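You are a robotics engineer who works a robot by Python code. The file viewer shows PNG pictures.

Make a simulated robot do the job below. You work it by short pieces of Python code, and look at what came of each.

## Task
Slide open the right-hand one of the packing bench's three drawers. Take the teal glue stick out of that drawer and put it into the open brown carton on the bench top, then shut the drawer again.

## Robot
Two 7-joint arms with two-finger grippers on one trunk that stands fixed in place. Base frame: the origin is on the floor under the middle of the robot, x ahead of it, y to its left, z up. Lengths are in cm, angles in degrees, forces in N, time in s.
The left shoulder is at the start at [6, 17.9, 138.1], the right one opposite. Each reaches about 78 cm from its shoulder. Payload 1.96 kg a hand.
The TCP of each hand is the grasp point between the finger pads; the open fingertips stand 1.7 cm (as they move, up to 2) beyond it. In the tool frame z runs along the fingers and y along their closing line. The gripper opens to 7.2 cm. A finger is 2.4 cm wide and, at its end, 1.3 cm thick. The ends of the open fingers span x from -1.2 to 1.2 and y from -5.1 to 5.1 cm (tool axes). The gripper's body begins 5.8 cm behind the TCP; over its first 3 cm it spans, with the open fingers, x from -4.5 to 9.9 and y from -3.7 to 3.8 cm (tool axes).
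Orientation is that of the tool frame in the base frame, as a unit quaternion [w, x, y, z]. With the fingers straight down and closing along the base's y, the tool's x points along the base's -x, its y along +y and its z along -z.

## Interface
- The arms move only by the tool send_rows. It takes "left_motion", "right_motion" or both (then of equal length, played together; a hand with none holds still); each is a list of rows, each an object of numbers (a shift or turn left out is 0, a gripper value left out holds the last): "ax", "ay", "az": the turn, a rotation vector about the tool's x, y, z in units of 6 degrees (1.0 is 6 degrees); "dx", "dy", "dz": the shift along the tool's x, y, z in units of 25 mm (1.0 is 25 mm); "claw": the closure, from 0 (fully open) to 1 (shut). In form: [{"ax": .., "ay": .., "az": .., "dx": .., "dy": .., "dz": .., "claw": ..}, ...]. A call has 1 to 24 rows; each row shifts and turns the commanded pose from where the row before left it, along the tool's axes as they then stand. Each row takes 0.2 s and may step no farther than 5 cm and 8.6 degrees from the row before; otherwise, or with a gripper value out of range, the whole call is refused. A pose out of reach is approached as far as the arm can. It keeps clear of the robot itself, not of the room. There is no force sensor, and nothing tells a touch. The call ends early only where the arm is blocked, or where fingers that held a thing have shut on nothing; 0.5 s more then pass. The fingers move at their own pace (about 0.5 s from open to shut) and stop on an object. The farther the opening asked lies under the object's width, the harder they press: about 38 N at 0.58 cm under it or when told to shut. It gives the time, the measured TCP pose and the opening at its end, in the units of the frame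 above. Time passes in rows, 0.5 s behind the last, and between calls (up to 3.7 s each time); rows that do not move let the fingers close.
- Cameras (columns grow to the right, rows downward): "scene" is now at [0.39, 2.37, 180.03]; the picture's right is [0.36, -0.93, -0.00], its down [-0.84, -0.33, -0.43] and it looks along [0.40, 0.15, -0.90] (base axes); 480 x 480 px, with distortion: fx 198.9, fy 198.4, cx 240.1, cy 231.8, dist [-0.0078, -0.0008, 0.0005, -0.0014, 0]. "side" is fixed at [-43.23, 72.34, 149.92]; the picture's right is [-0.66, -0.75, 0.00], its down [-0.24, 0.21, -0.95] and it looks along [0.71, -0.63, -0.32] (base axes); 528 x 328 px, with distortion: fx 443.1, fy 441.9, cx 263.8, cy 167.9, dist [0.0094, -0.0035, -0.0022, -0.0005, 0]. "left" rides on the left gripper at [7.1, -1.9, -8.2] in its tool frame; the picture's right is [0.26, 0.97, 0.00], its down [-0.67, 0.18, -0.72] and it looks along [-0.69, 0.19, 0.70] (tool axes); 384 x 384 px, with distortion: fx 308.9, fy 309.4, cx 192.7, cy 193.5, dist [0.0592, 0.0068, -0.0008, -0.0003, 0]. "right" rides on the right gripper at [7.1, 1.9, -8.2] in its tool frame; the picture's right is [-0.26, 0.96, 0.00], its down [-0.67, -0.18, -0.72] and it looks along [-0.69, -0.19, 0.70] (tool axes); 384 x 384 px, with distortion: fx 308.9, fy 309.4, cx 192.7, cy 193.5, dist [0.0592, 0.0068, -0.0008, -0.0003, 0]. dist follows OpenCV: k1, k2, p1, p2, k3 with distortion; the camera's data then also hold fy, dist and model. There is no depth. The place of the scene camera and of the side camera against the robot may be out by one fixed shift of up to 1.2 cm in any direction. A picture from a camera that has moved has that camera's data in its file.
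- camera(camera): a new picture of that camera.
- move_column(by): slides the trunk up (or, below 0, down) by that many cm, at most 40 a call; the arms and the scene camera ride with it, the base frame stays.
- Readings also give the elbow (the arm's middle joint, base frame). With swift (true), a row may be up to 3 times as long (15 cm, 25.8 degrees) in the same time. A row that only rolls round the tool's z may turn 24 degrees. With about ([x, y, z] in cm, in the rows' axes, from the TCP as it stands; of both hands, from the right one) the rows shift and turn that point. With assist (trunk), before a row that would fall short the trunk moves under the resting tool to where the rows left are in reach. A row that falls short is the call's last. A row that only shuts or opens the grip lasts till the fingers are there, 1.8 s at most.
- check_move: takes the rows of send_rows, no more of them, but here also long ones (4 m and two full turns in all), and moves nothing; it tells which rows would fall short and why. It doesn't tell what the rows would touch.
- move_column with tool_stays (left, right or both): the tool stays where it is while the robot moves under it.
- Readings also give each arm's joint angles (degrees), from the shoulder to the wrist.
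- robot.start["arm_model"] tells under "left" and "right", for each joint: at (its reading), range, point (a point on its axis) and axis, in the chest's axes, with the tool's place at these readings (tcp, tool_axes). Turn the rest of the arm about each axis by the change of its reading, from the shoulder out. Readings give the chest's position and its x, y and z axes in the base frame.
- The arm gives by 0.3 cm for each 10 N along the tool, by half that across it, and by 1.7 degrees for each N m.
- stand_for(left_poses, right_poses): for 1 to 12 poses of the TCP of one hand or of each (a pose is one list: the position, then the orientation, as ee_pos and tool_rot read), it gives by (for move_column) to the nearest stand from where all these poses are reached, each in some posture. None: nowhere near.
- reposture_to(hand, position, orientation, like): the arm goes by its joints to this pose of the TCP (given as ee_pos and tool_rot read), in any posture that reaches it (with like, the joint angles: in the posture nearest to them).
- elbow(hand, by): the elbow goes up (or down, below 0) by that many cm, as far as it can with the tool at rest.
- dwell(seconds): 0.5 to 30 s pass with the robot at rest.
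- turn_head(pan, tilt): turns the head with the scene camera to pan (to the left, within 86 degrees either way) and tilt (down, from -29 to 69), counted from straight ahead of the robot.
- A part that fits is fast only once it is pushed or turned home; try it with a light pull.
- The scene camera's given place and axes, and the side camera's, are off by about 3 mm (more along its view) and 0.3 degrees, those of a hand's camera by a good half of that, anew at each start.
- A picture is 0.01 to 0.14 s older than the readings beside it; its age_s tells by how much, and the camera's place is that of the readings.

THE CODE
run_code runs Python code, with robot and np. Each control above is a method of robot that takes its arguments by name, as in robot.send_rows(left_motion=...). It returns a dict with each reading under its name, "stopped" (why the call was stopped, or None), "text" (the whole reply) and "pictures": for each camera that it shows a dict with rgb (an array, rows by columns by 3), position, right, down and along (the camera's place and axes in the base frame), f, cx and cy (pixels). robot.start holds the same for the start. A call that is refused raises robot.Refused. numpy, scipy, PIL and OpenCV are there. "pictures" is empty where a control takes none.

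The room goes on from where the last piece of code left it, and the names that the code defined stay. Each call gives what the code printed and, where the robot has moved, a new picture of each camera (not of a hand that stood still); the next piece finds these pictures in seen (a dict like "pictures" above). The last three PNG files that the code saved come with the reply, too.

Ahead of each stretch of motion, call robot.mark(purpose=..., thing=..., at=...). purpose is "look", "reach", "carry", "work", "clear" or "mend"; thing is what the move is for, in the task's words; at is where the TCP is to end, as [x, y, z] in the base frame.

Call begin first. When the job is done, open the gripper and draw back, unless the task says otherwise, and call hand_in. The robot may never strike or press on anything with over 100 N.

Request:
begin()

```text
The code runs in /workdir/runs/start0.
clock: 0.0
left_ee_pos: [37.67, 14.14, 130.54]
left_tool_rot: [-0.001, 0.0, 1.0, 0.0]
left_width: 7.22
left_joint angles: [-5.1, 2.0, 1.5, 124.0, -0.1, 54.1, 6.6]
left_elbow: [10.37, 17.52, 165.22]
right_ee_pos: [35.92, -18.24, 124.44]
right_tool_rot: [0.0, 0.0, 1.0, 0.001]
right_width: 7.2
right_joint angles: [-6.3, 6.5, -7.2, 132.2, 1.2, 41.4, -1.7]
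right_elbow: [12.64, -17.33, 164.45]
trunk travel left (down, up): [-92.6, 6.4]
chest position: [0.14, -0.05, 138.1]
chest axes: [[1.0, -0.0002, -0.0012], [0.0002, 1.0, 0.0001], [0.0012, -0.0001, 1.0]]
head pan, tilt: [21.1, 64.7]
at 0 s; pictures: scene, right, left, side
```

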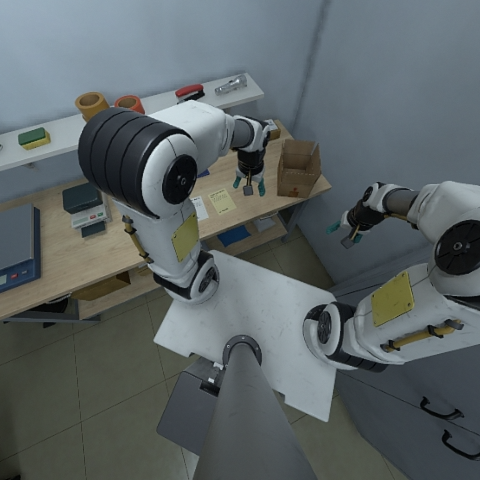

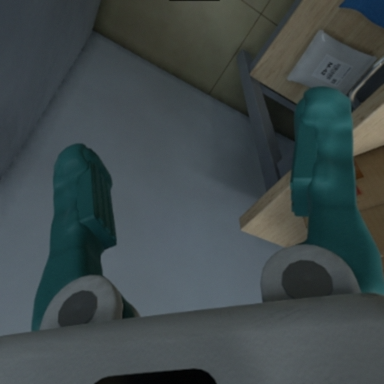

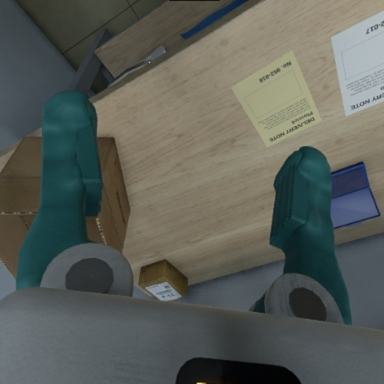

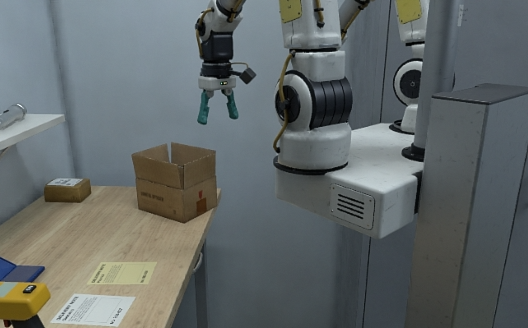

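```python
import numpy as np, cv2, json
from PIL import Image
S=robot.start
print(S.keys())
for k,v in S.items():
    if k not in('pictures',): print(k, v)
for k,p in S['pictures'].items():
    print(k,{a:(b if a!='rgb' else b.shape) for a,b in p.items()})
def save(p,name,s=2,box=None):
    im=Image.fromarray(np.asarray(p['rgb']).astype(np.uint8))
    if box: im=im.crop(box)
    im=im.resize((int(im.width*s),int(im.height*s)),Image.BICUBIC); im.save(name)
save(S['pictures']['scene'],'a.png',2.5)
save(S['pictures']['side'],'b.png',2.5)
save(S['pictures']['left'],'c.png',2.5)
```

```text
dict_keys(['stopped', 'text', 'clock', 'left_ee_pos', 'left_tool_rot', 'left_width', 'left_joint angles', 'left_elbow', 'right_ee_pos', 'right_tool_rot', 'right_width', 'right_joint angles', 'right_elbow', 'trunk travel left (down, up)', 'chest position', 'chest axes', 'head pan, tilt', 'pictures', 'arm_model'])
stopped None
text clock: 0.0
left_ee_pos: [37.67, 14.14, 130.54]
left_tool_rot: [-0.001, 0.0, 1.0, 0.0]
left_width: 7.22
left_joint angles: [-5.1, 2.0, 1.5, 124.0, -0.1, 54.1, 6.6]
left_elbow: [10.37, 17.52, 165.22]
right_ee_pos: [35.92, -18.24, 124.44]
right_tool_rot: [0.0, 0.0, 1.0, 0.001]
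right_width: 7.2
right_joint angles: [-6.3, 6.5, -7.2, 132.2, 1.2, 41.4, -1.7]
right_elbow: [12.64, -17.33, 164.45]
trunk travel left (down, up): [-92.6, 6.4]
chest position: [0.14, -0.05, 138.1]
chest axes: [[1.0, -0.0002, -0.0012], [0.0002, 1.0, 0.0001], [0.0012, -0.0001, 1.0]]
head pan, tilt: [21.1, 64.7]
clock 0.0
left_ee_pos [37.67, 14.14, 130.54]
left_tool_rot [-0.001, 0.0, 1.0, 0.0]
left_width 7.22
left_joint angles [-5.1, 2.0, 1.5, 124.0, -0.1, 54.1, 6.6]
left_elbow [10.37, 17.52, 165.22]
right_ee_pos [35.92, -18.24, 124.44]
right_tool_rot [0.0, 0.0, 1.0, 0.001]
right_width 7.2
right_joint angles [-6.3, 6.5, -7.2, 132.2, 1.2, 41.4, -1.7]
right_elbow [12.64, -17.33, 164.45]
trunk travel left (down, up) [-92.6, 6.4]
chest position [0.14, -0.05, 138.1]
chest axes [[1.0, -0.0002, -0.0012], [0.0002, 1.0, 0.0001], [0.0012, -0.0001, 1.0]]
head pan, tilt [21.1, 64.7]
arm_model {'left': {'at': [-5.07, 1.97, 1.54, 123.98, -0.07, 54.06, 6.63], 'range': [[-129.0, 129.0], [-18.0, 155.0], [-147.0, 147.0], [2.0, 147.0], [-164.0, 164.0], [-115.0, 55.0], [-172.0, 172.0]], 'point': [[5.85, 17.86, -9.96], [5.84, 17.86, 0.04], [6.1, 17.84, 8.14], [10.16, 17.39, 26.91], [20.23, 16.22, 23.84], [37.37, 14.22, 11.36], [37.38, 14.22, 4.36]], 'axis': [[-0.0012, 0.0001, 1.0], [0.0884, 0.9961, 0.0], [-0.033, 0.003, -0.9995], [0.115, 0.9934, -0.0009], [-0.8048, 0.0937, 0.586], [0.1157, 0.9933, 0.0001], [-0.0011, 0.0, 1.0]], 'slides': [False, False, False, False, False, False, False], 'tcp': [37.39, 14.22, -7.44], 'tool_axes': [[-1.0, 0.0003, -0.0011], [0.0003, 1.0, 0.0], [0.0011, 0.0, -1.0]]}, 'right': {'at': [-6.33, 6.49, -7.17, 132.18, 1.21, 41.37, -1.68], 'range': [[-129.0, 129.0], [-18.0, 155.0], [-147.0, 147.0], [2.0, 147.0], [-164.0, 164.0], [-115.0, 55.0], [-172.0, 172.0]], 'point': [[5.85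, -17.85, -9.95], [5.84, -17.85, 0.05], [6.74, -17.74, 8.09], [12.27, -17.56, 26.49], [21.49, -17.76, 21.26], [35.58, -18.18, 5.31], [35.59, -18.19, -1.69]], 'axis': [[0.0012, -0.0001, -1.0], [-0.1103, 0.9939, -0.0002], [0.1112, 0.0125, 0.9937], [0.0139, 0.9998, -0.0142], [0.6616, -0.0198, -0.7496], [0.0297, 0.9996, -0.0002], [0.0013, -0.0003, -1.0]], 'slides': [False, False, False, False, False, False, False], 'tcp': [35.6, -18.19, -13.49], 'tool_axes': [[-1.0, 0.0005, -0.0013], [0.0005, 1.0, -0.0003], [0.0013, -0.0003, -1.0]]}}
scene {'position': array([  0.39,   2.37, 180.03]), 'right': array([ 3.599e-01, -9.330e-01, -5.000e-04]), 'down': array([-0.8441, -0.3253, -0.4262]), 'along': array([ 0.3975,  0.1538, -0.9046]), 'f': 198.9, 'cx': 240.1, 'cy': 231.8, 'fy': 198.4, 'dist': array([-0.0078, -0.0008,  0.0005, -0.0014,  0.    ]), 'model': 'radial', 'age_s': 0.042, 'rgb': (480, 480, 3)}
right {'position': array([ 28.82, -16.31, 132.62]), 'right': array([0.2623, 0.965 , 0.001 ]), 'down': array([ 0.6748, -0.1842,  0.7147]), 'along': array([ 0.6898, -0.1868, -0.6994]), 'f': 308.9, 'cx': 192.7, 'cy': 193.5, 'fy': 309.4, 'dist': array([ 0.0592,  0.0068, -0.0008, -0.0003,  0.    ]), 'model': 'radial', 'age_s': 0.036, 'rgb': (384, 384, 3)}
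left {'position': array([ 30.75,  12.26, 138.82]), 'right': array([-2.608e-01,  9.654e-01, -3.000e-04]), 'down': array([0.6753, 0.1825, 0.7147]), 'along': array([ 0.6899,  0.1862, -0.6994]), 'f': 308.9, 'cx': 192.7, 'cy': 193.5, 'fy': 309.4, 'dist': array([ 0.0592,  0.0068, -0.0008, -0.0003,  0.    ]), 'model': 'radial', 'age_s': 0.015, 'rgb': (384, 384, 3)}
side {'position': array([-43.23,  72.34, 149.92]), 'right': array([-0.6646, -0.7472,  0.    ]), 'down': array([-0.2354,  0.2094, -0.9491]), 'along': array([ 0.7092, -0.6308, -0.315 ]), 'f': 443.1, 'cx': 263.8, 'cy': 167.9, 'fy': 441.9, 'dist': array([ 0.0094, -0.0035, -0.0022, -0.0005,  0.    ]), 'model': 'radial', 'age_s': 0.085, 'rgb': (328, 528, 3)}
at 0 s; pictures: a.png, b.png, c.png
```

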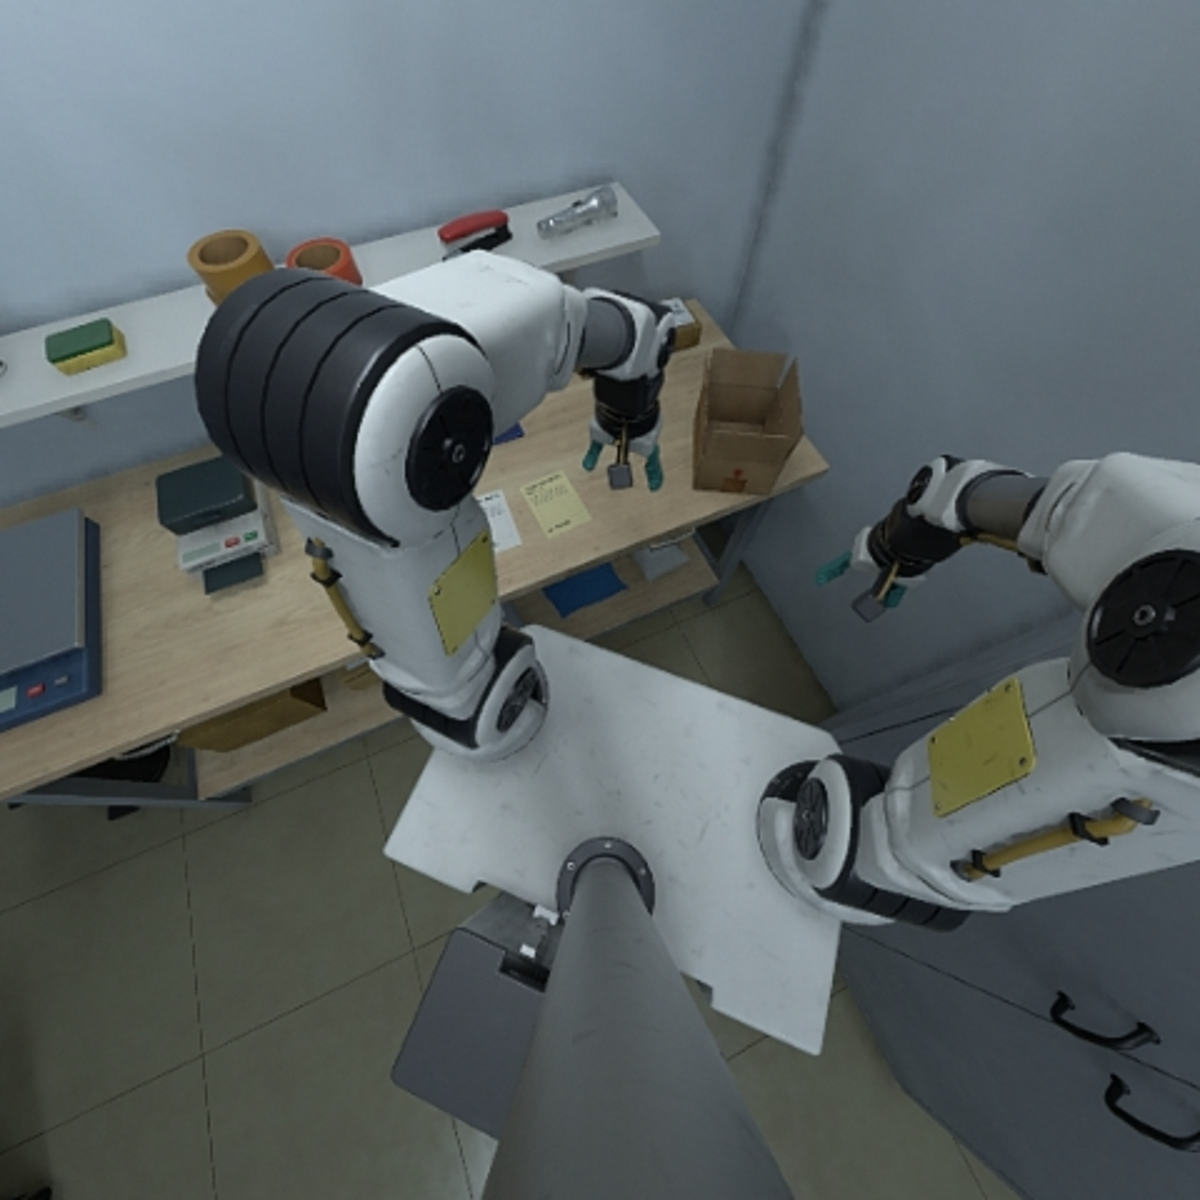

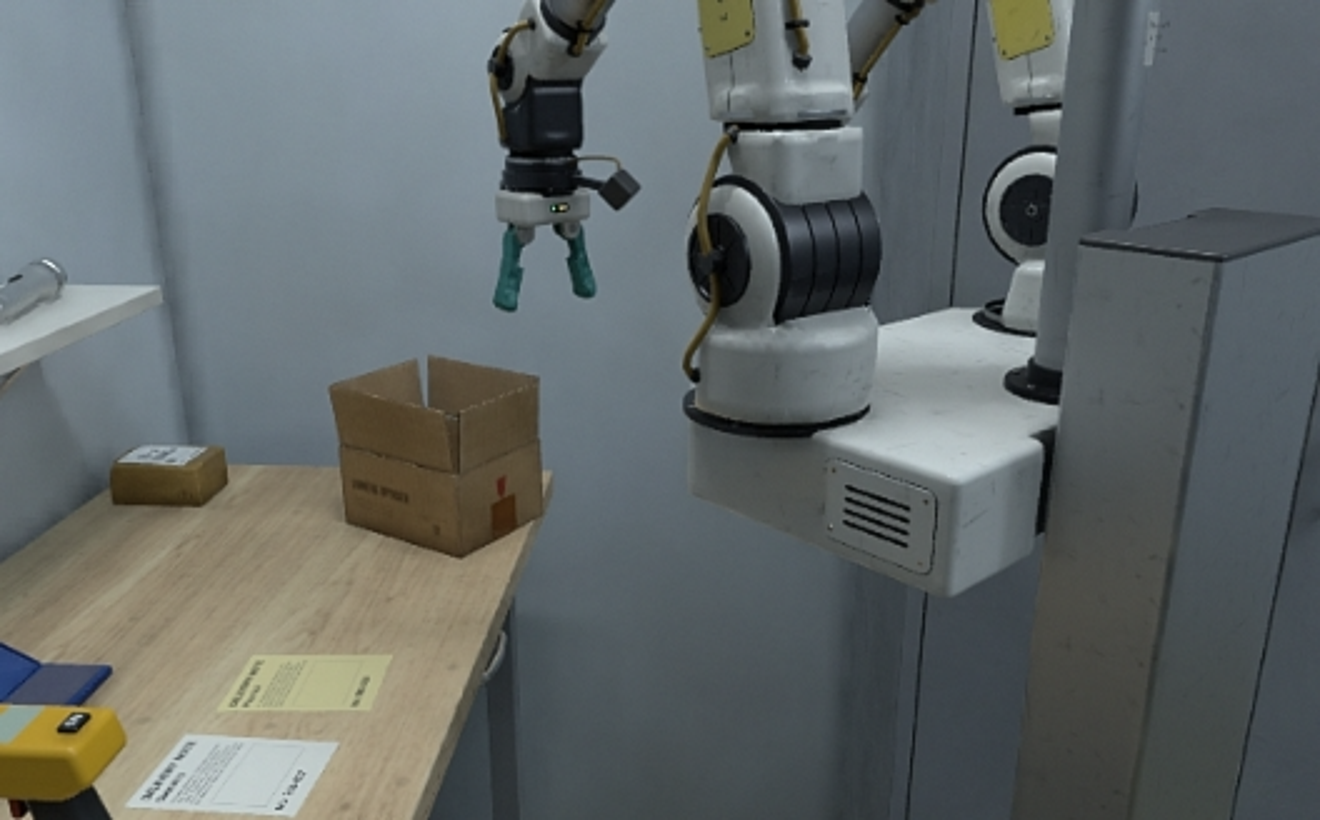

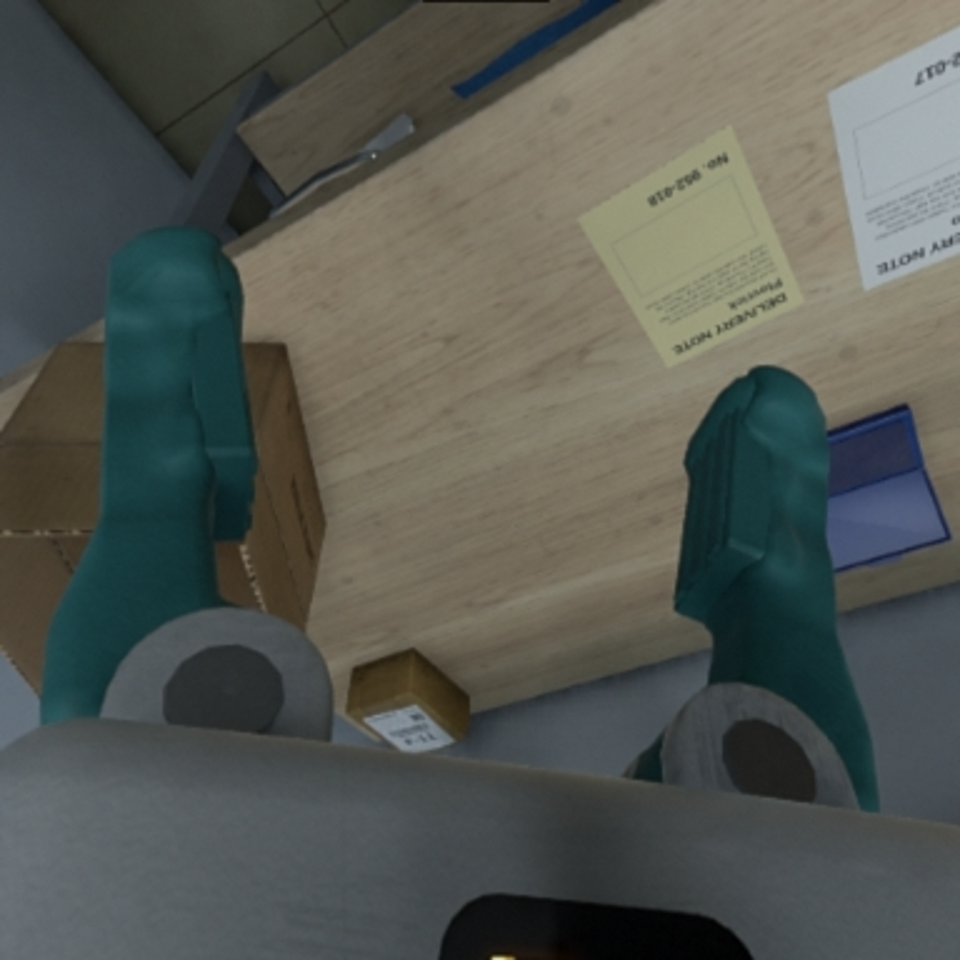

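```python
from scipy.spatial.transform import Rotation as Rot
def Kd(p):
    return np.array([[p['f'],0,p['cx']],[0,p.get('fy',p['f']),p['cy']],[0,0,1.]]), np.array(p.get('dist',np.zeros(5)),float)
def ray(p,u,v):
    K,d=Kd(p)
    x,y=cv2.undistortPoints(np.array([[[u,v]]],float),K,d)[0,0]
    r=x*np.array(p['right'])+y*np.array(p['down'])+np.array(p['along'])
    return np.array(p['position'],float), r/np.linalg.norm(r)
def proj(p,X):
    X=np.atleast_2d(np.array(X,float))-np.array(p['position'])
    M=np.array([p['right'],p['down'],p['along']])
    c=X@M.T
    K,d=Kd(p)
    return cv2.projectPoints(c,np.zeros(3),np.zeros(3),K,d)[0][:,0]
def onz(p,u,v,z):
    o,r=ray(p,u,v); return o+r*(z-o[2])/r[2]
def tri(obs):
    A=np.zeros((3,3));b=np.zeros(3);R=[]
    for p,u,v in obs:
        o,r=ray(p,u,v);M=np.eye(3)-np.outer(r,r);A+=M;b+=M@o;R.append((o,M))
    X=np.linalg.solve(A,b)
    return X.round(2),[round(float(np.linalg.norm(M@(X-o))),2) for o,M in R]
def un(u,v,s=2.5,o=(0,0)): return ((u+.5)/s-.5+o[0],(v+.5)/s-.5+o[1])
P0=S['pictures'];sc,sd,lf,rt=P0['scene'],P0['side'],P0['left'],P0['right']
print('corner',tri([(sc,*un(829,466)),(sd,*un(552,471))]))
for a,b,c in [((520,486),(218,711),(803,303)),((562,471),(251,655),(668,366)),((591,519),(392,654),(580,218)),((548,536),(371,711),(731,127))]:
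    print(tri([(sc,*un(*a)),(sd,*un(*b)),(lf,*un(*c))]))
save(sc,'a.png',8,(220,120,350,260))
save(sd,'b.png',6,(110,130,260,328))
save(rt,'c.png',3)
```

```text
corner (array([ 85.62, -20.18,  89.43]), [0.01, 0.01])
(array([54.99, 42.71, 89.52]), [0.24, 0.41, 0.25])
(array([62.68, 35.93, 89.39]), [0.2, 0.05, 0.16])
(array([52.89, 24.94, 89.59]), [0.01, 0.14, 0.13])
(array([45.3 , 31.71, 89.5 ]), [0.43, 0.52, 0.22])
at 0 s; pictures: a.png, b.png, c.png
```

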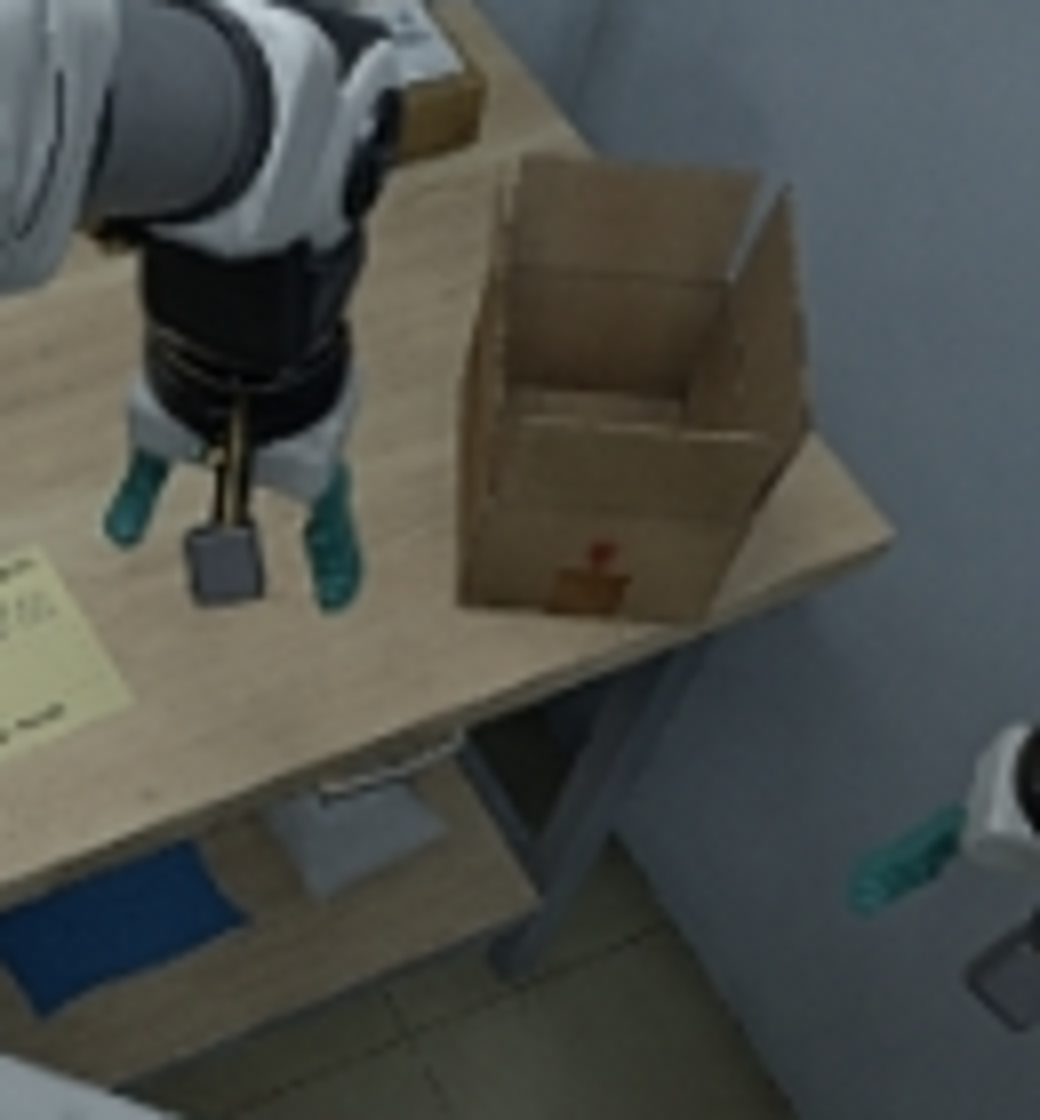

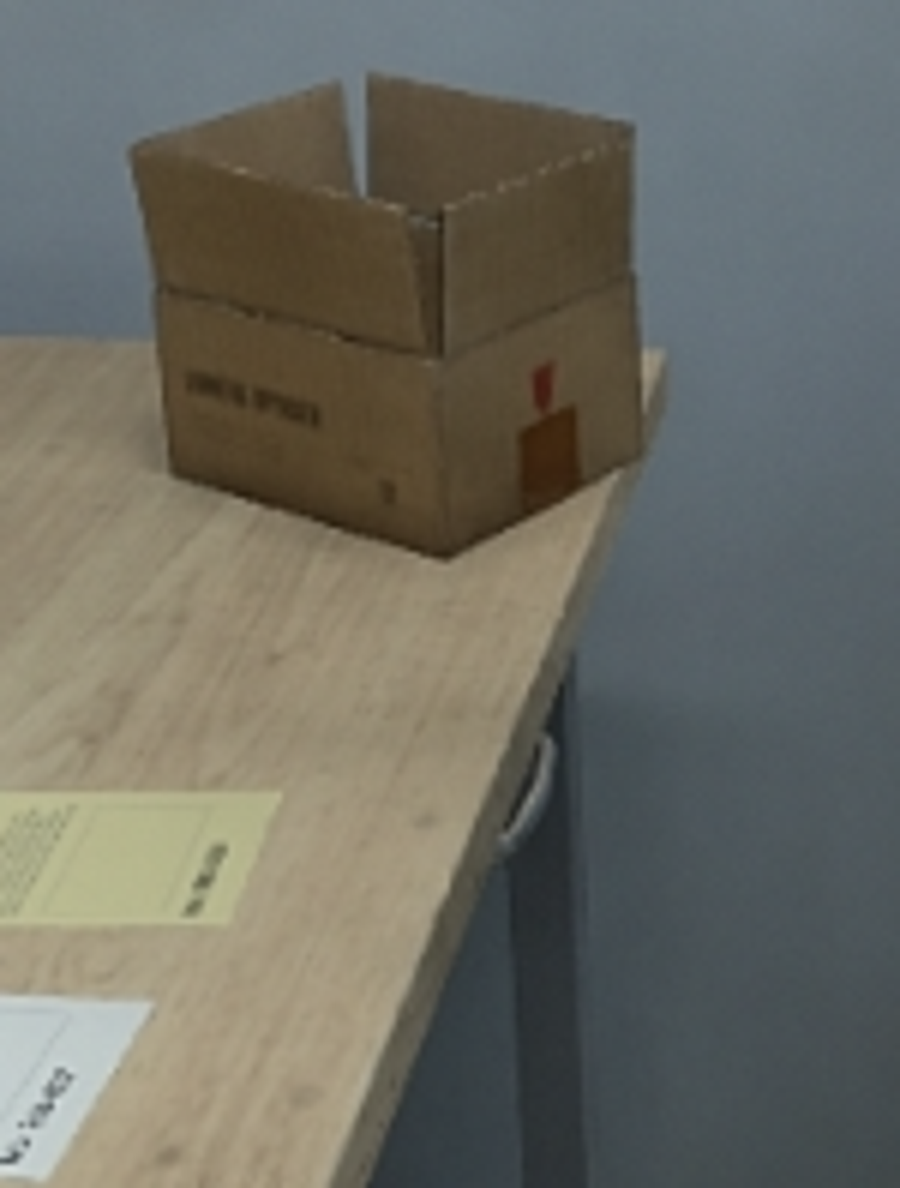

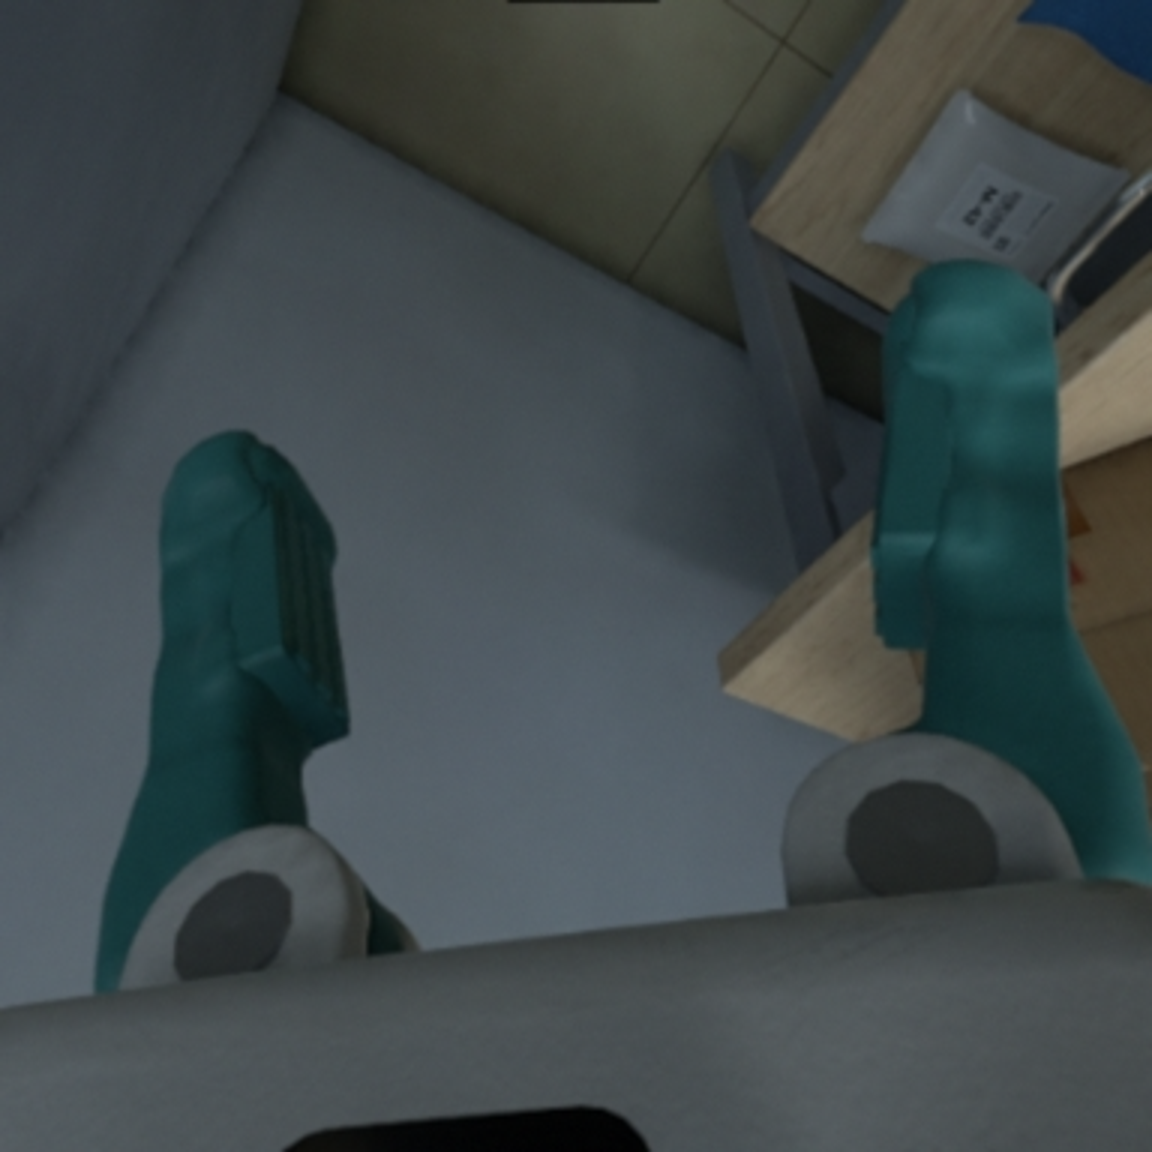

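```python
ZT=89.5
A=lambda u,v:(sc,*un(u,v,8,(220,120)))
B=lambda u,v:(sd,*un(u,v,6,(110,130)))
print('edge scene')
E=[]
for uv in [(829,466),(700,517),(520,590),(340,661),(180,725),(0,797)]:
    E.append(onz(sc,*un(*uv),ZT));print(E[-1].round(1))
print('edge side')
for uv in [(662,352),(580,562),(455,866),(326,1185)]:
    print(onz(*B(*uv),ZT).round(1))
print('edge left')
for uv in [(240,255),(440,137),(655,3)]:
    print(onz(lf,*un(*uv),ZT).round(1))
print('edge right')
for uv in [(724,688),(870,555),(1150,312)]:
    print(onz(rt,*un(*uv,3),ZT).round(1))
print('carton')
print('bot near-left',tri([A(460,603),B(446,559)]))
print('bot near-right',tri([A(704,624),B(642,455)]))
print('top near-left', tri([A(503,419),B(445,207)]))
print('top near-right', tri([A(775,438),B(630,135)]))
print('far flap right', tri([A(762,174),B(340,80)]))
print('far flap left', tri([A(522,155),B(132,148)]))
print('right flap far', tri([A(790,186),B(368,72)]))
print('right flap near', tri([A(808,430),B(636,123)]))
print('bot far-left',onz(*B(172,474),ZT))
print('handle', tri([A(395,778),B(538,797),(lf,*un(325,177))]))
save(sc,'a.png',16,(250,200,290,235))
save(lf,'b.png',10,(90,30,190,110))
save(rt,'c.png',12,(324,40,384,130))
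```

```text
edge scene
[ 85.6 -20.2  89.5]
[61.8  3.4 89.5]
[32.4 32.1 89.5]
[ 7.  57.3 89.5]
[-13.3  77.2  89.5]
[-33.9  97.6  89.5]
edge side
[ 85.5 -19.8  89.5]
[63.4  1.7 89.5]
[42.5 22.4 89.5]
[27.9 36.8 89.5]
edge left
[61.8  3.2 89.5]
[50.4 14.8 89.5]
[40.5 24.7 89.5]
edge right
[ 85.3 -20.3  89.5]
[73.9 -9.1 89.5]
[60.3  4.9 89.5]
carton
bot near-left (array([68.45,  6.77, 89.54]), [0.08, 0.08])
bot near-right (array([73.09, -9.32, 89.35]), [0.03, 0.03])
top near-left (array([ 66.26,   7.02, 109.69]), [0.25, 0.25])
top near-right (array([ 70.99,  -7.72, 109.41]), [0.08, 0.08])
far flap right (array([ 92.69,  -2.56, 108.95]), [0.07, 0.07])
far flap left (array([ 89.46,  12.15, 108.39]), [0.05, 0.05])
right flap far (array([ 92.25,  -4.33, 109.12]), [0.22, 0.22])
right flap near (array([ 72.42,  -9.3 , 109.41]), [0.06, 0.06])
bot far-left [88.21411896 12.3023635  89.5       ]
handle (array([59.7 ,  7.37, 79.34]), [0.04, 0.02, 0.06])
at 0 s; pictures: a.png, b.png, c.png
```

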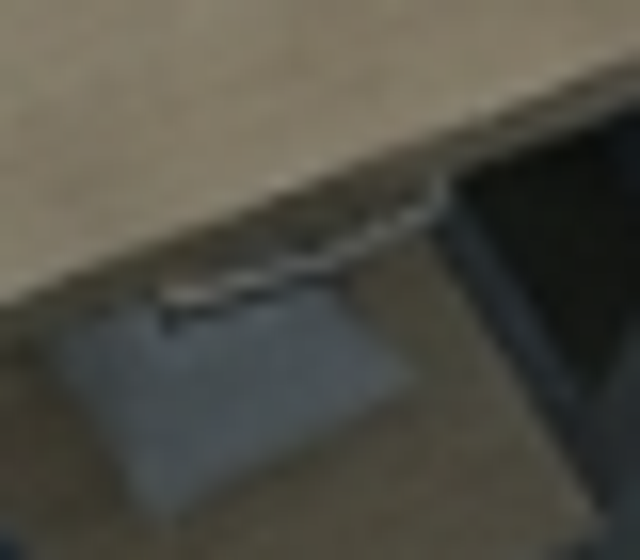

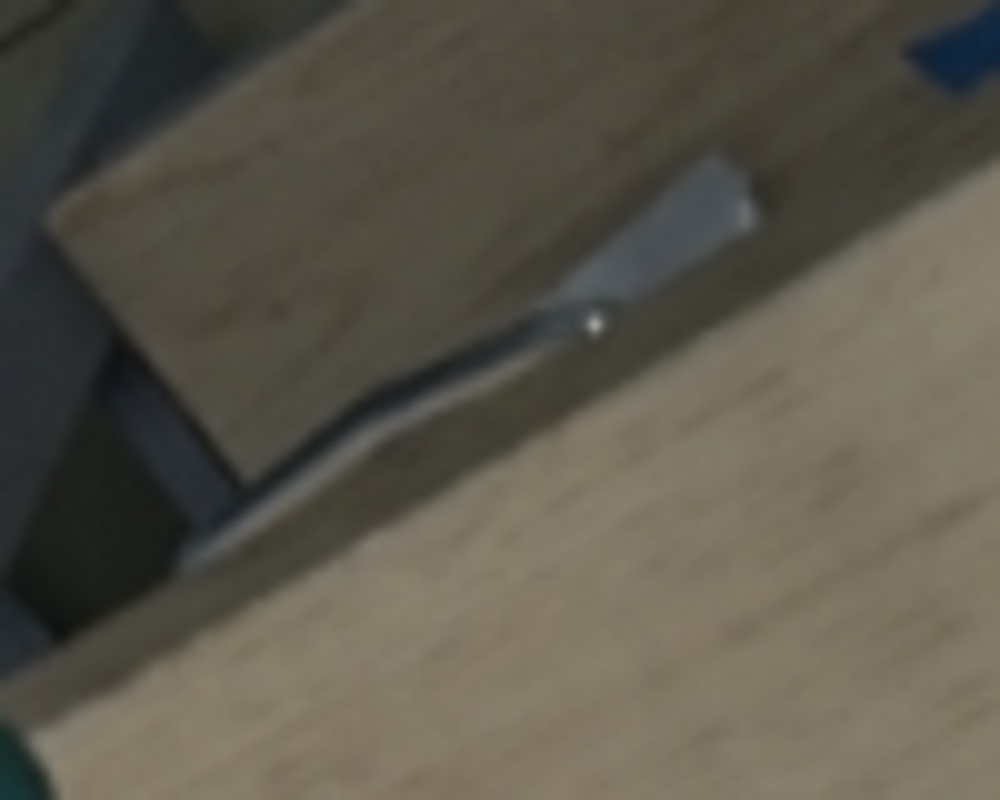

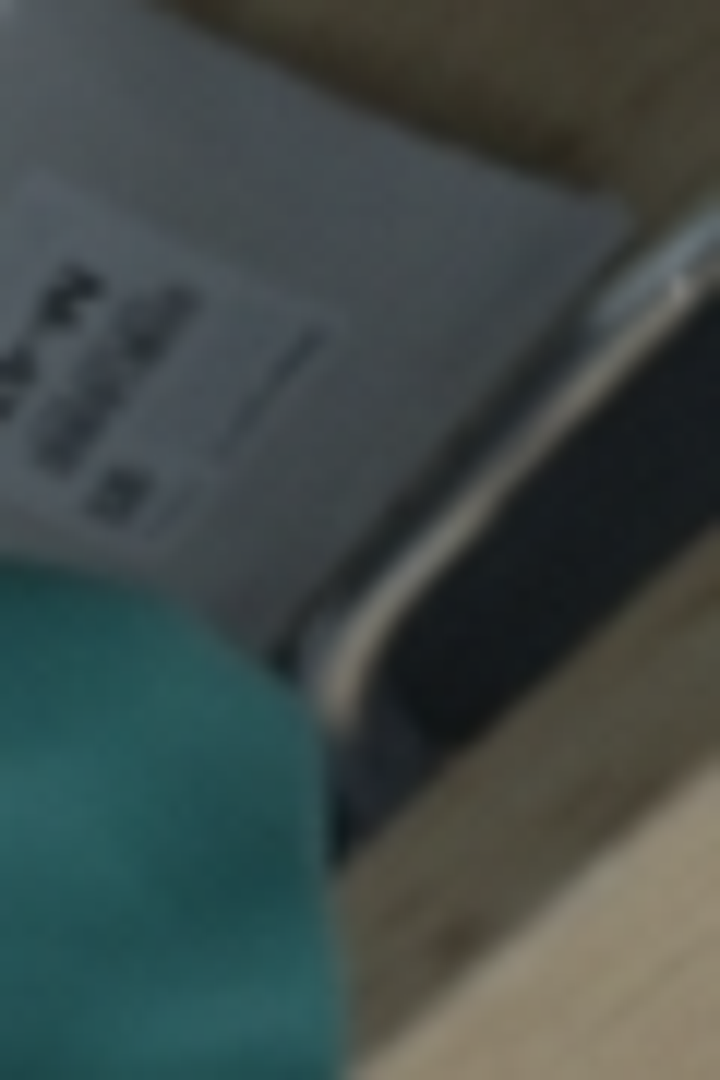

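```python
th=np.radians(45.3)
N=np.array([np.cos(th),np.sin(th),0]);T=np.array([np.sin(th),-np.cos(th),0]);UP=np.array([0,0,1.])
def nt(p): p=np.array(p,float);return np.array([p@N,p@T,p[2]]).round(2)
def W(n,t,z): return n*N+t*T+z*UP
print('handle',nt([59.7,7.37,79.34]),'corner',nt([85.5,-20.2,89.5]))
for uv in [(150,748),(355,667),(672,541)]: print('handles',nt(onz(sc,*un(*uv),79.3)))
print('wall corner',nt(onz(rt,*un(283,92,3),0)),nt(onz(rt,*un(740,348,3),0)),nt(onz(rt,*un(303,0,3),0)))
for uv in [(835,712),(845,990),(900,1085),(1030,1199)]: print('cab',nt(onz(sc,*un(*uv),0)),onz(sc,*un(*uv),0).round(0))
AM=S['arm_model']
def fk(hand,q,chest,full=False):
    m=AM[hand];R=np.eye(3);t=np.zeros(3);pts=[]
    for i in range(7):
        a=np.array(m['axis'][i]);a=a/np.linalg.norm(a);p=np.array(m['point'][i])
        pts.append(R@p+t+chest)
        Ri=Rot.from_rotvec(a*np.radians(q[i]-m['at'][i])).as_matrix()
        t=t+R@(p-Ri@p);R=R@Ri
    P=R@np.array(m['tcp'])+t+chest;Rt=R@np.array(m['tool_axes']).T
    return (P,Rt,np.array(pts)) if full else (P,Rt)
from scipy.optimize import least_squares
def ik(hand,P,R,chest,q0,w=0.003):
    m=AM[hand];lo,hi=np.array(m['range']).T
    q0=np.clip(q0,lo+.1,hi-.1)
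    def f(q):
        p,r=fk(hand,q,chest)
        return np.r_[p-P,np.degrees(Rot.from_matrix(r@R.T).as_rotvec())*.3,w*(q-q0)]
    s=least_squares(f,q0,bounds=(lo,hi));e=f(s.x)
    return s.x,np.linalg.norm(e[:3]),np.linalg.norm(e[3:6])/.3
def Rzx(z,x):
    z=np.array(z,float);z/=np.linalg.norm(z);x=np.array(x,float);x=x-z*(x@z);x/=np.linalg.norm(x)
    return np.c_[x,np.cross(z,x),z]
def q2R(q): return Rot.from_quat([q[1],q[2],q[3],q[0]]).as_matrix()
def R2q(R): x,y,z,w=Rot.from_matrix(R).as_quat();return [float(w),float(x),float(y),float(z)]
np.set_printoptions(suppress=True,precision=2,linewidth=150)
for q4 in (2,5,10,15,20,25,30,40):
    q=np.array(AM['left']['at']);q[3]=q4;_,_,pts=fk('left',q,np.zeros(3),True);print(q4,np.linalg.norm(pts[5]-pts[1]))
for cz in (108,113,118):
  for phi in (10,20,30):
    R=Rzx(N*np.cos(np.radians(phi))-UP*np.sin(np.radians(phi)),-T)
    q=np.array(AM['right']['at'])
    for n in (38,47.2,20):
        q,e1,e2=ik('right',W(n,37.2,79.3),R,np.array([.14,-.05,cz]),q)
        print(cz,phi,n,q.round(0),round(e1,2),round(e2,1))
```

```text
handle [47.23 37.25 79.34] corner [45.78 74.98 89.5 ]
handles [ 48.26 -76.49  79.3 ]
handles [ 48.01 -36.55  79.3 ]
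handles [47.72 37.25 79.3 ]
wall corner [-3.28 89.29  0.  ] [71.63 90.02  0.  ] [-4.   77.97  0.  ]
cab [-2.39 88.16  0.  ] [ 61. -64.   0.]
cab [-69.72  44.04   0.  ] [-18. -81.   0.]
cab [-93.43  45.42   0.  ] [-33. -98.   0.]
cab [-125.89   61.96    0.  ] [ -45. -133.    0.]
2 58.42064799540061
5 58.5550424701982
10 58.69029964636604
15 58.71443168299367
20 58.62739190888343
25 58.42934866407615
30 58.12068503505442
40 57.17409877227748
108 10 38 [ 19.  79.  28. 100. -54. -55.  75.] 0.0 0.0
108 10 47.2 [  9.  86.  33.  79. -52. -45.  81.] 0.0 0.0
108 10 20 [ 36.  72.  12. 123. -71. -73.  72.] 0.0 0.0
108 20 38 [ 29.  80.  40. 103. -49. -36.  63.] 0.0 0.0
108 20 47.2 [ 16.  87.  44.  82. -47. -27.  68.] 0.0 0.0
108 20 20 [ 49.  70.  24. 128. -71. -51.  67.] 0.0 0.0
108 30 38 [ 37.  85.  52. 105. -23. -20.  31.] 0.0 0.0
108 30 47.2 [ 20.  88.  53.  83. -17. -14.  33.] 0.0 0.0
108 30 20 [ 77.  85.  46. 131. -45. -15.  26.] 0.0 0.0
113 10 38 [ 15.  88.  24.  90. -55. -59.  78.] 0.0 0.0
113 10 47.2 [  4.  94.  28.  68. -54. -48.  86.] 0.0 0.0
113 10 20 [ 30.  82.   7. 113. -70. -78.  73.] 0.0 0.0
113 20 38 [ 21.  85.  31.  95. -52. -43.  71.] 0.0 0.0
113 20 47.2 [  9.  92.  36.  73. -53. -33.  79.] 0.0 0.0
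113 20 20 [ 38.  77.  15. 119. -69. -60.  69.] 0.0 0.0
113 30 38 [ 37.  95.  51.  97. -29. -19.  29.] 0.0 0.0
113 30 47.2 [ 19.  99.  55.  75. -25. -12.  32.] 0.0 0.0
113 30 20 [ 76.  94.  42. 123. -54. -14.  27.] 0.0 0.0
118 10 38 [  9.  96.  19.  79. -55. -62.  83.] 0.0 0.0
118 10 47.2 [ -2. 104.  23.  53. -55. -49.  93.] 0.0 0.0
118 10 20 [ 23.  92.   3. 102. -66. -83.  76.] 0.0 0.0
118 20 38 [ 14.  92.  25.  85. -54. -47.  77.] 0.0 0.0
118 20 47.2 [  2.  99.  29.  60. -56. -36.  88.] 0.0 0.0
118 20 20 [ 30.  86.   9. 109. -66. -67.  72.] 0.0 0.0
118 30 38 [ 39. 109.  54.  88. -34. -15.  22.] 0.0 0.0
118 30 47.2 [ 19. 113.  63.  64. -32.  -7.  25.] 0.0 0.0
118 30 20 [ 82. 108.  41. 114. -54.  -6.  15.] 0.0 0.0
at 0 s; pictures: none, as the robot has not moved
```

```python
def dirv(az,tilt):  # tilt from vertical-down
    a,t=np.radians([az,tilt]);return np.array([np.cos(a)*np.sin(t),np.sin(a)*np.sin(t),-np.cos(t)])
for cz in (110,114,118,122):
    ch=np.array([.14,-.05,cz])
    for P in (W(30,30,76),W(40,48,76),W(38,37,76)):
        q,e1,e2=ik('left',P,Rzx([0,0,-1],[-1,0,0]),ch,np.array(AM['left']['at']))
        print(cz,'pick',P,q.round(0),round(e1,2),round(e2,1))
    for tilt in (45,55):
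        for x in ([-1,0,0],[0,1,0],[1,0,1]):
            q,e1,e2=ik('left',np.array([75,2,109]),Rzx(dirv(0,tilt),x),ch,np.array([-10,70,0,40,0,30,0.]))
            print(cz,'carton',tilt,x,q.round(0),round(e1,2),round(e2,1))
Rh=Rzx(N*np.cos(np.radians(15))-UP*np.sin(np.radians(15)),-T)
r=robot.stand_for(right_poses=[list(W(47.2,37.2,79.3))+R2q(Rh),list(W(20,37.2,79.3))+R2q(Rh)],left_poses=[list(W(38,37,76))+[0,0,1,0],[75,2,109]+R2q(Rzx(dirv(0,50),[0,1,0]))])
print(r['text'])
```

```text
110 pick [42.43  0.22 76.  ] [-27.  57.  -1.  99.   2.  24.  24.] 0.0 0.0
110 pick [62.25 -5.33 76.  ] [-22.  92.  -0.  25.   0.  55.  22.] 1.76 8.3
110 pick [53.03  0.98 76.  ] [-20.  70.   0.  68.  -0.  42.  20.] 0.0 0.0
110 carton 45 [-1, 0, 0] [-17.  71.  -8.  14.  -6.  51.  19.] 0.26 0.8
110 carton 45 [0, 1, 0] [-16.  71.  -3.  14. -11.  51. -70.] 0.26 0.8
110 carton 45 [1, 0, 1] [ -15.   71.    3.   14.  -17.   52. -159.] 0.26 0.8
110 carton 55 [-1, 0, 0] [-24.  58. -18.  43.  -5.  27.  24.] 0.0 0.0
110 carton 55 [0, 1, 0] [-17.  57.  -1.  43. -27.  29. -56.] 0.0 0.0
110 carton 55 [1, 0, 1] [ -12.   57.   11.   44.  -42.   31. -139.] 0.0 0.0
114 pick [42.43  0.22 76.  ] [-27.  64.  -1.  94.   4.  21.  23.] 0.0 0.0
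114 pick [62.25 -5.33 76.  ] [-22. 100.  -0.  16.   0.  55.  22.] 2.46 8.8
114 pick [53.03  0.98 76.  ] [-20.  78.   0.  62.  -0.  40.  20.] 0.0 0.0
114 carton 45 [-1, 0, 0] [-18.  70. -10.  23.  -5.  44.  20.] 0.0 0.0
114 carton 45 [0, 1, 0] [-16.  69.  -0.  24. -16.  44. -67.] 0.01 0.0
114 carton 45 [1, 0, 1] [ -14.   69.    8.   24.  -25.   45. -155.] 0.01 0.0
114 carton 55 [-1, 0, 0] [-25.  60. -21.  47.  -2.  22.  25.] 0.0 0.0
114 carton 55 [0, 1, 0] [-18.  59.  -3.  47. -30.  23. -50.] 0.0 0.0
114 carton 55 [1, 0, 1] [ -12.   59.   10.   47.  -47.   26. -132.] 0.0 0.0
118 pick [42.43  0.22 76.  ] [-27.  72.  -1.  89.   4.  20.  23.] 0.0 0.0
118 pick [62.25 -5.33 76.  ] [-22. 105.  -1.  14.   1.  51.  22.] 3.38 10.4
118 pick [53.03  0.98 76.  ] [-20.  86.   0.  54.   0.  40.  20.] 0.01 0.0
118 carton 45 [-1, 0, 0] [-19.  70. -11.  31.  -5.  37.  22.] 0.0 0.0
118 carton 45 [0, 1, 0] [-16.  69.   1.  31. -19.  38. -64.] 0.0 0.0
118 carton 45 [1, 0, 1] [ -13.   70.   11.   31.  -31.   39. -150.] 0.01 0.0
118 carton 55 [-1, 0, 0] [-27.  64. -24.  49.   1.  17.  26.] 0.0 0.0
118 carton 55 [0, 1, 0] [-19.  62.  -7.  49. -32.  19. -45.] 0.0 0.0
118 carton 55 [1, 0, 1] [ -14.   62.    6.   49.  -52.   22. -126.] 0.0 0.0
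122 pick [42.43  0.22 76.  ] [-27.  80.  -1.  81.   5.  19.  22.] 0.0 0.0
122 pick [62.25 -5.33 76.  ] [-23. 109.  -1.  14.   1.  45.  22.] 4.42 12.6
122 pick [53.03  0.98 76.  ] [-20.  96.   0.  42.  -0.  42.  20.] 0.01 0.0
122 carton 45 [-1, 0, 0] [-20.  73. -13.  32.  -4.  32.  23.] 0.0 0.0
122 carton 45 [0, 1, 0] [-16.  72.   0.  33. -21.  33. -61.] 0.0 0.0
122 carton 45 [1, 0, 1] [ -13.   73.   11.   33.  -35.   34. -147.] 0.01 0.0
122 carton 55 [-1, 0, 0] [-28.  69. -26.  49.   4.  13.  26.] 0.0 0.0
122 carton 55 [0, 1, 0] [-21.  66. -10.  49. -33.  15. -41.] 0.0 0.0
122 carton 55 [1, 0, 1] [ -15.   66.    3.   49.  -55.   18. -119.] 0.0 0.0
by: None
at 0 s; pictures: scene, side
```

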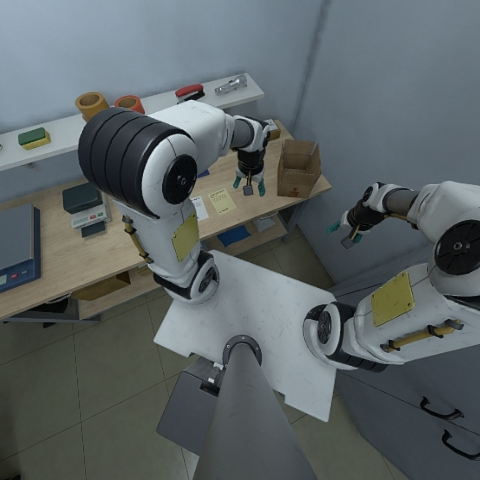

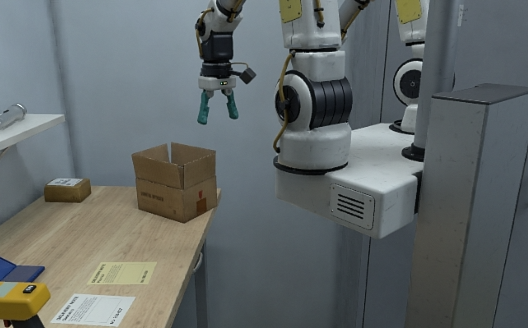

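```python
print(robot.stand_for(right_poses=[list(W(47.2,37.2,79.3))+R2q(Rh),list(W(20,37.2,79.3))+R2q(Rh)])['text'])
print(robot.stand_for(left_poses=[list(W(38,37,76))+[0,0,1,0]])['text'])
for x in (70,72,73,74,75,76):
  for tilt in (45,55,65):
    print(x,tilt,'L',robot.stand_for(left_poses=[[x,2,109]+R2q(Rzx(dirv(-10,tilt),[-1,0,0]))])['text'],'R',robot.stand_for(right_poses=[[x,-1,109]+R2q(Rzx(dirv(14,tilt),[-1,0,0]))])['text'])
```

```text
by: -40.0
by: -40.0
70 45 L by: -10.0 R by: -10.0
70 55 L by: -20.0 R by: -20.0
70 65 L by: -20.0 R by: -20.0
72 45 L by: -10.0 R by: -10.0
72 55 L by: -20.0 R by: -20.0
72 65 L by: -20.0 R by: -20.0
73 45 L by: -20.0 R by: None
73 55 L by: -20.0 R by: -20.0
73 65 L by: -20.0 R by: -20.0
74 45 L by: None R by: None
74 55 L by: -20.0 R by: -20.0
74 65 L by: -20.0 R by: -20.0
75 45 L by: None R by: None
75 55 L by: -20.0 R by: -20.0
75 65 L by: -20.0 R by: -20.0
76 45 L by: None R by: None
76 55 L by: None R by: None
76 65 L by: -20.0 R by: -20.0
at 0 s; pictures: scene, side
```

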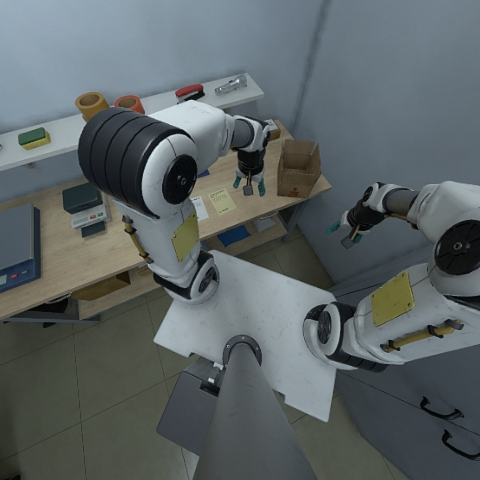

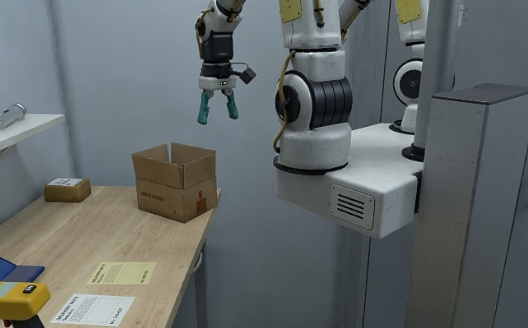

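```python
from scipy.spatial.transform import Slerp
from scipy.interpolate import CubicSpline
ST=dict(S)
CMD={h:(np.array(S[h+'_ee_pos'],float),q2R(S[h+'_tool_rot'])) for h in('left','right')}
def pose(h,r=None):
    r=r or ST
    return np.array(r[h+'_ee_pos'],float),q2R(r[h+'_tool_rot'])
def rows_from(p0,R0,poses,claws=None):
    rows=[];p,R=p0,R0
    for i,(p1,R1) in enumerate(poses):
        d=R.T@(p1-p)/2.5;a=np.degrees(Rot.from_matrix(R.T@R1).as_rotvec())/6
        row=dict(dx=float(d[0]),dy=float(d[1]),dz=float(d[2]),ax=float(a[0]),ay=float(a[1]),az=float(a[2]))
        if claws is not None and claws[i] is not None: row['claw']=float(claws[i])
        rows.append(row);p,R=p1,R1
    return rows
def ease(n,k=.6):
    s=np.arange(1,n+1)/n
    return (1-k)*s+k*(3*s**2-2*s**3)
def bez(pts,s):
    pts=[np.array(p,float) for p in pts]
    while len(pts)>1: pts=[(1-s)*a+s*b for a,b in zip(pts[:-1],pts[1:])]
    return pts[0]
def path(p0,R0,p1,R1,n,via=(),k=.6,rs=(0,1)):
    sl=Slerp([0,1],Rot.from_matrix([R0,R1]))
    return [(bez([p0,*via,p1],s),sl(np.clip((s-rs[0])/(rs[1]-rs[0]),0,1)).as_matrix()) for s in ease(n,k)]
def mx(rows):
    return max(2.5*np.linalg.norm([r['dx'],r['dy'],r['dz']]) for r in rows),max(6*np.linalg.norm([r['ax'],r['ay'],r['az']]) for r in rows)
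for drop in (20,24,28,32,36):
    p,R=pose('right')
    a=W(38,37.2,81.5+drop);b=W(47.2,37.2,79.3+drop);c=W(18,37.2,79.3+drop)
    ps=path(p,R,a,Rh,14,k=0)+path(a,Rh,b,Rh,3,k=0)+path(b,Rh,c,Rh,7,k=0)
    r=robot.check_move(right_motion=rows_from(p,R,ps));print(drop,'R',r['text'])
    p,R=pose('left')
    a=W(38,37,92+drop);b=W(38,37,76+drop)
    ps=path(p,R,a,R,10,k=0)+path(a,R,b,R,5,k=0)
    r=robot.check_move(left_motion=rows_from(p,R,ps));print(drop,'L',r['text'])
    Rc=Rzx(dirv(-10,50),[-1,0,0])
    ps=path(p,R,np.array([75,2,109+drop]),Rc,16,k=0)
    r=robot.check_move(left_motion=rows_from(p,R,ps));print(drop,'Lc',r['text'])
print(r.keys())
```

```text
20 R every row is in reach
20 L every row is in reach
20 Lc every row is in reach
24 R every row is in reach
24 L every row is in reach
24 Lc every row is in reach
28 R every row is in reach
28 L every row is in reach
28 Lc every row is in reach
32 R every row is in reach
32 L left hand would fall short: row 8, 9, 10 (row 8: joint 6 at its end (1 is at the shoulder); short by 2.0 cm and 0.0 degrees; another posture of the arm reaches the last pose; with assist the robot looks for a place from which the rows are in reach)
32 Lc every row is in reach
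36 R every row is in reach
36 L left hand would fall short: row 5, 6, 7, 8, 9, 10 (row 5: joint 6 at its end (1 is at the shoulder); short by 2.1 cm and 1.0 degrees; another posture of the arm reaches the last pose; with assist the robot looks for a place from which the rows are in reach)
36 Lc left hand would fall short: row 16 (row 16: joint 6 at its end (1 is at the shoulder); short by 1.0 cm and 1.0 degrees; the last pose is in reach with the trunk moved by 5.0 cm; with assist the robot looks for a place from which the rows are in reach)
dict_keys(['stopped', 'text', 'left hand would fall short', 'pictures'])
at 0 s; pictures: scene, side
```

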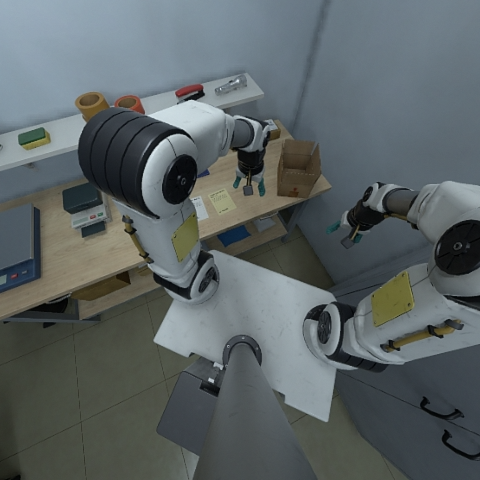

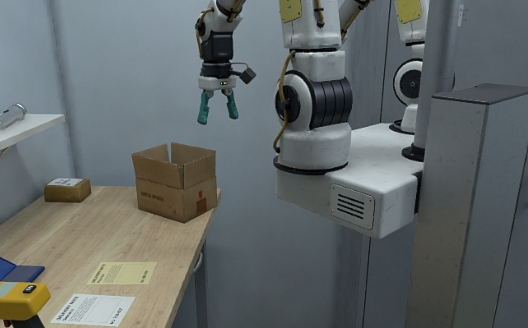

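```python
robot.mark(purpose="reach",thing="handle of the right-hand drawer",at=[59.7,7.4,79.3])
ST=robot.move_column(by=-25)
print(ST['text'])
```

```text
clock: 3.5
left_ee_pos: [37.57, 14.16, 105.54]
left_tool_rot: [-0.001, 0.0, 1.0, 0.0]
left_width: 7.22
left_joint angles: [-6.3, 2.0, 0.3, 123.9, 0.0, 54.2, 6.6]
left_elbow: [10.36, 17.57, 140.15]
right_ee_pos: [35.83, -18.22, 99.65]
right_tool_rot: [0.0, 0.0, 1.0, 0.001]
right_width: 7.2
right_joint angles: [-6.7, 6.4, -7.5, 132.1, 1.2, 41.6, -1.7]
right_elbow: [12.59, -17.63, 139.9]
trunk travel left (down, up): [-67.6, 31.4]
chest position: [0.19, -0.0, 113.13]
chest axes: [[1.0, 0.0, -0.0012], [0.0, 1.0, 0.0], [0.0012, 0.0, 1.0]]
head pan, tilt: [21.1, 64.7]
at 4 s; pictures: scene, right, left, side
```

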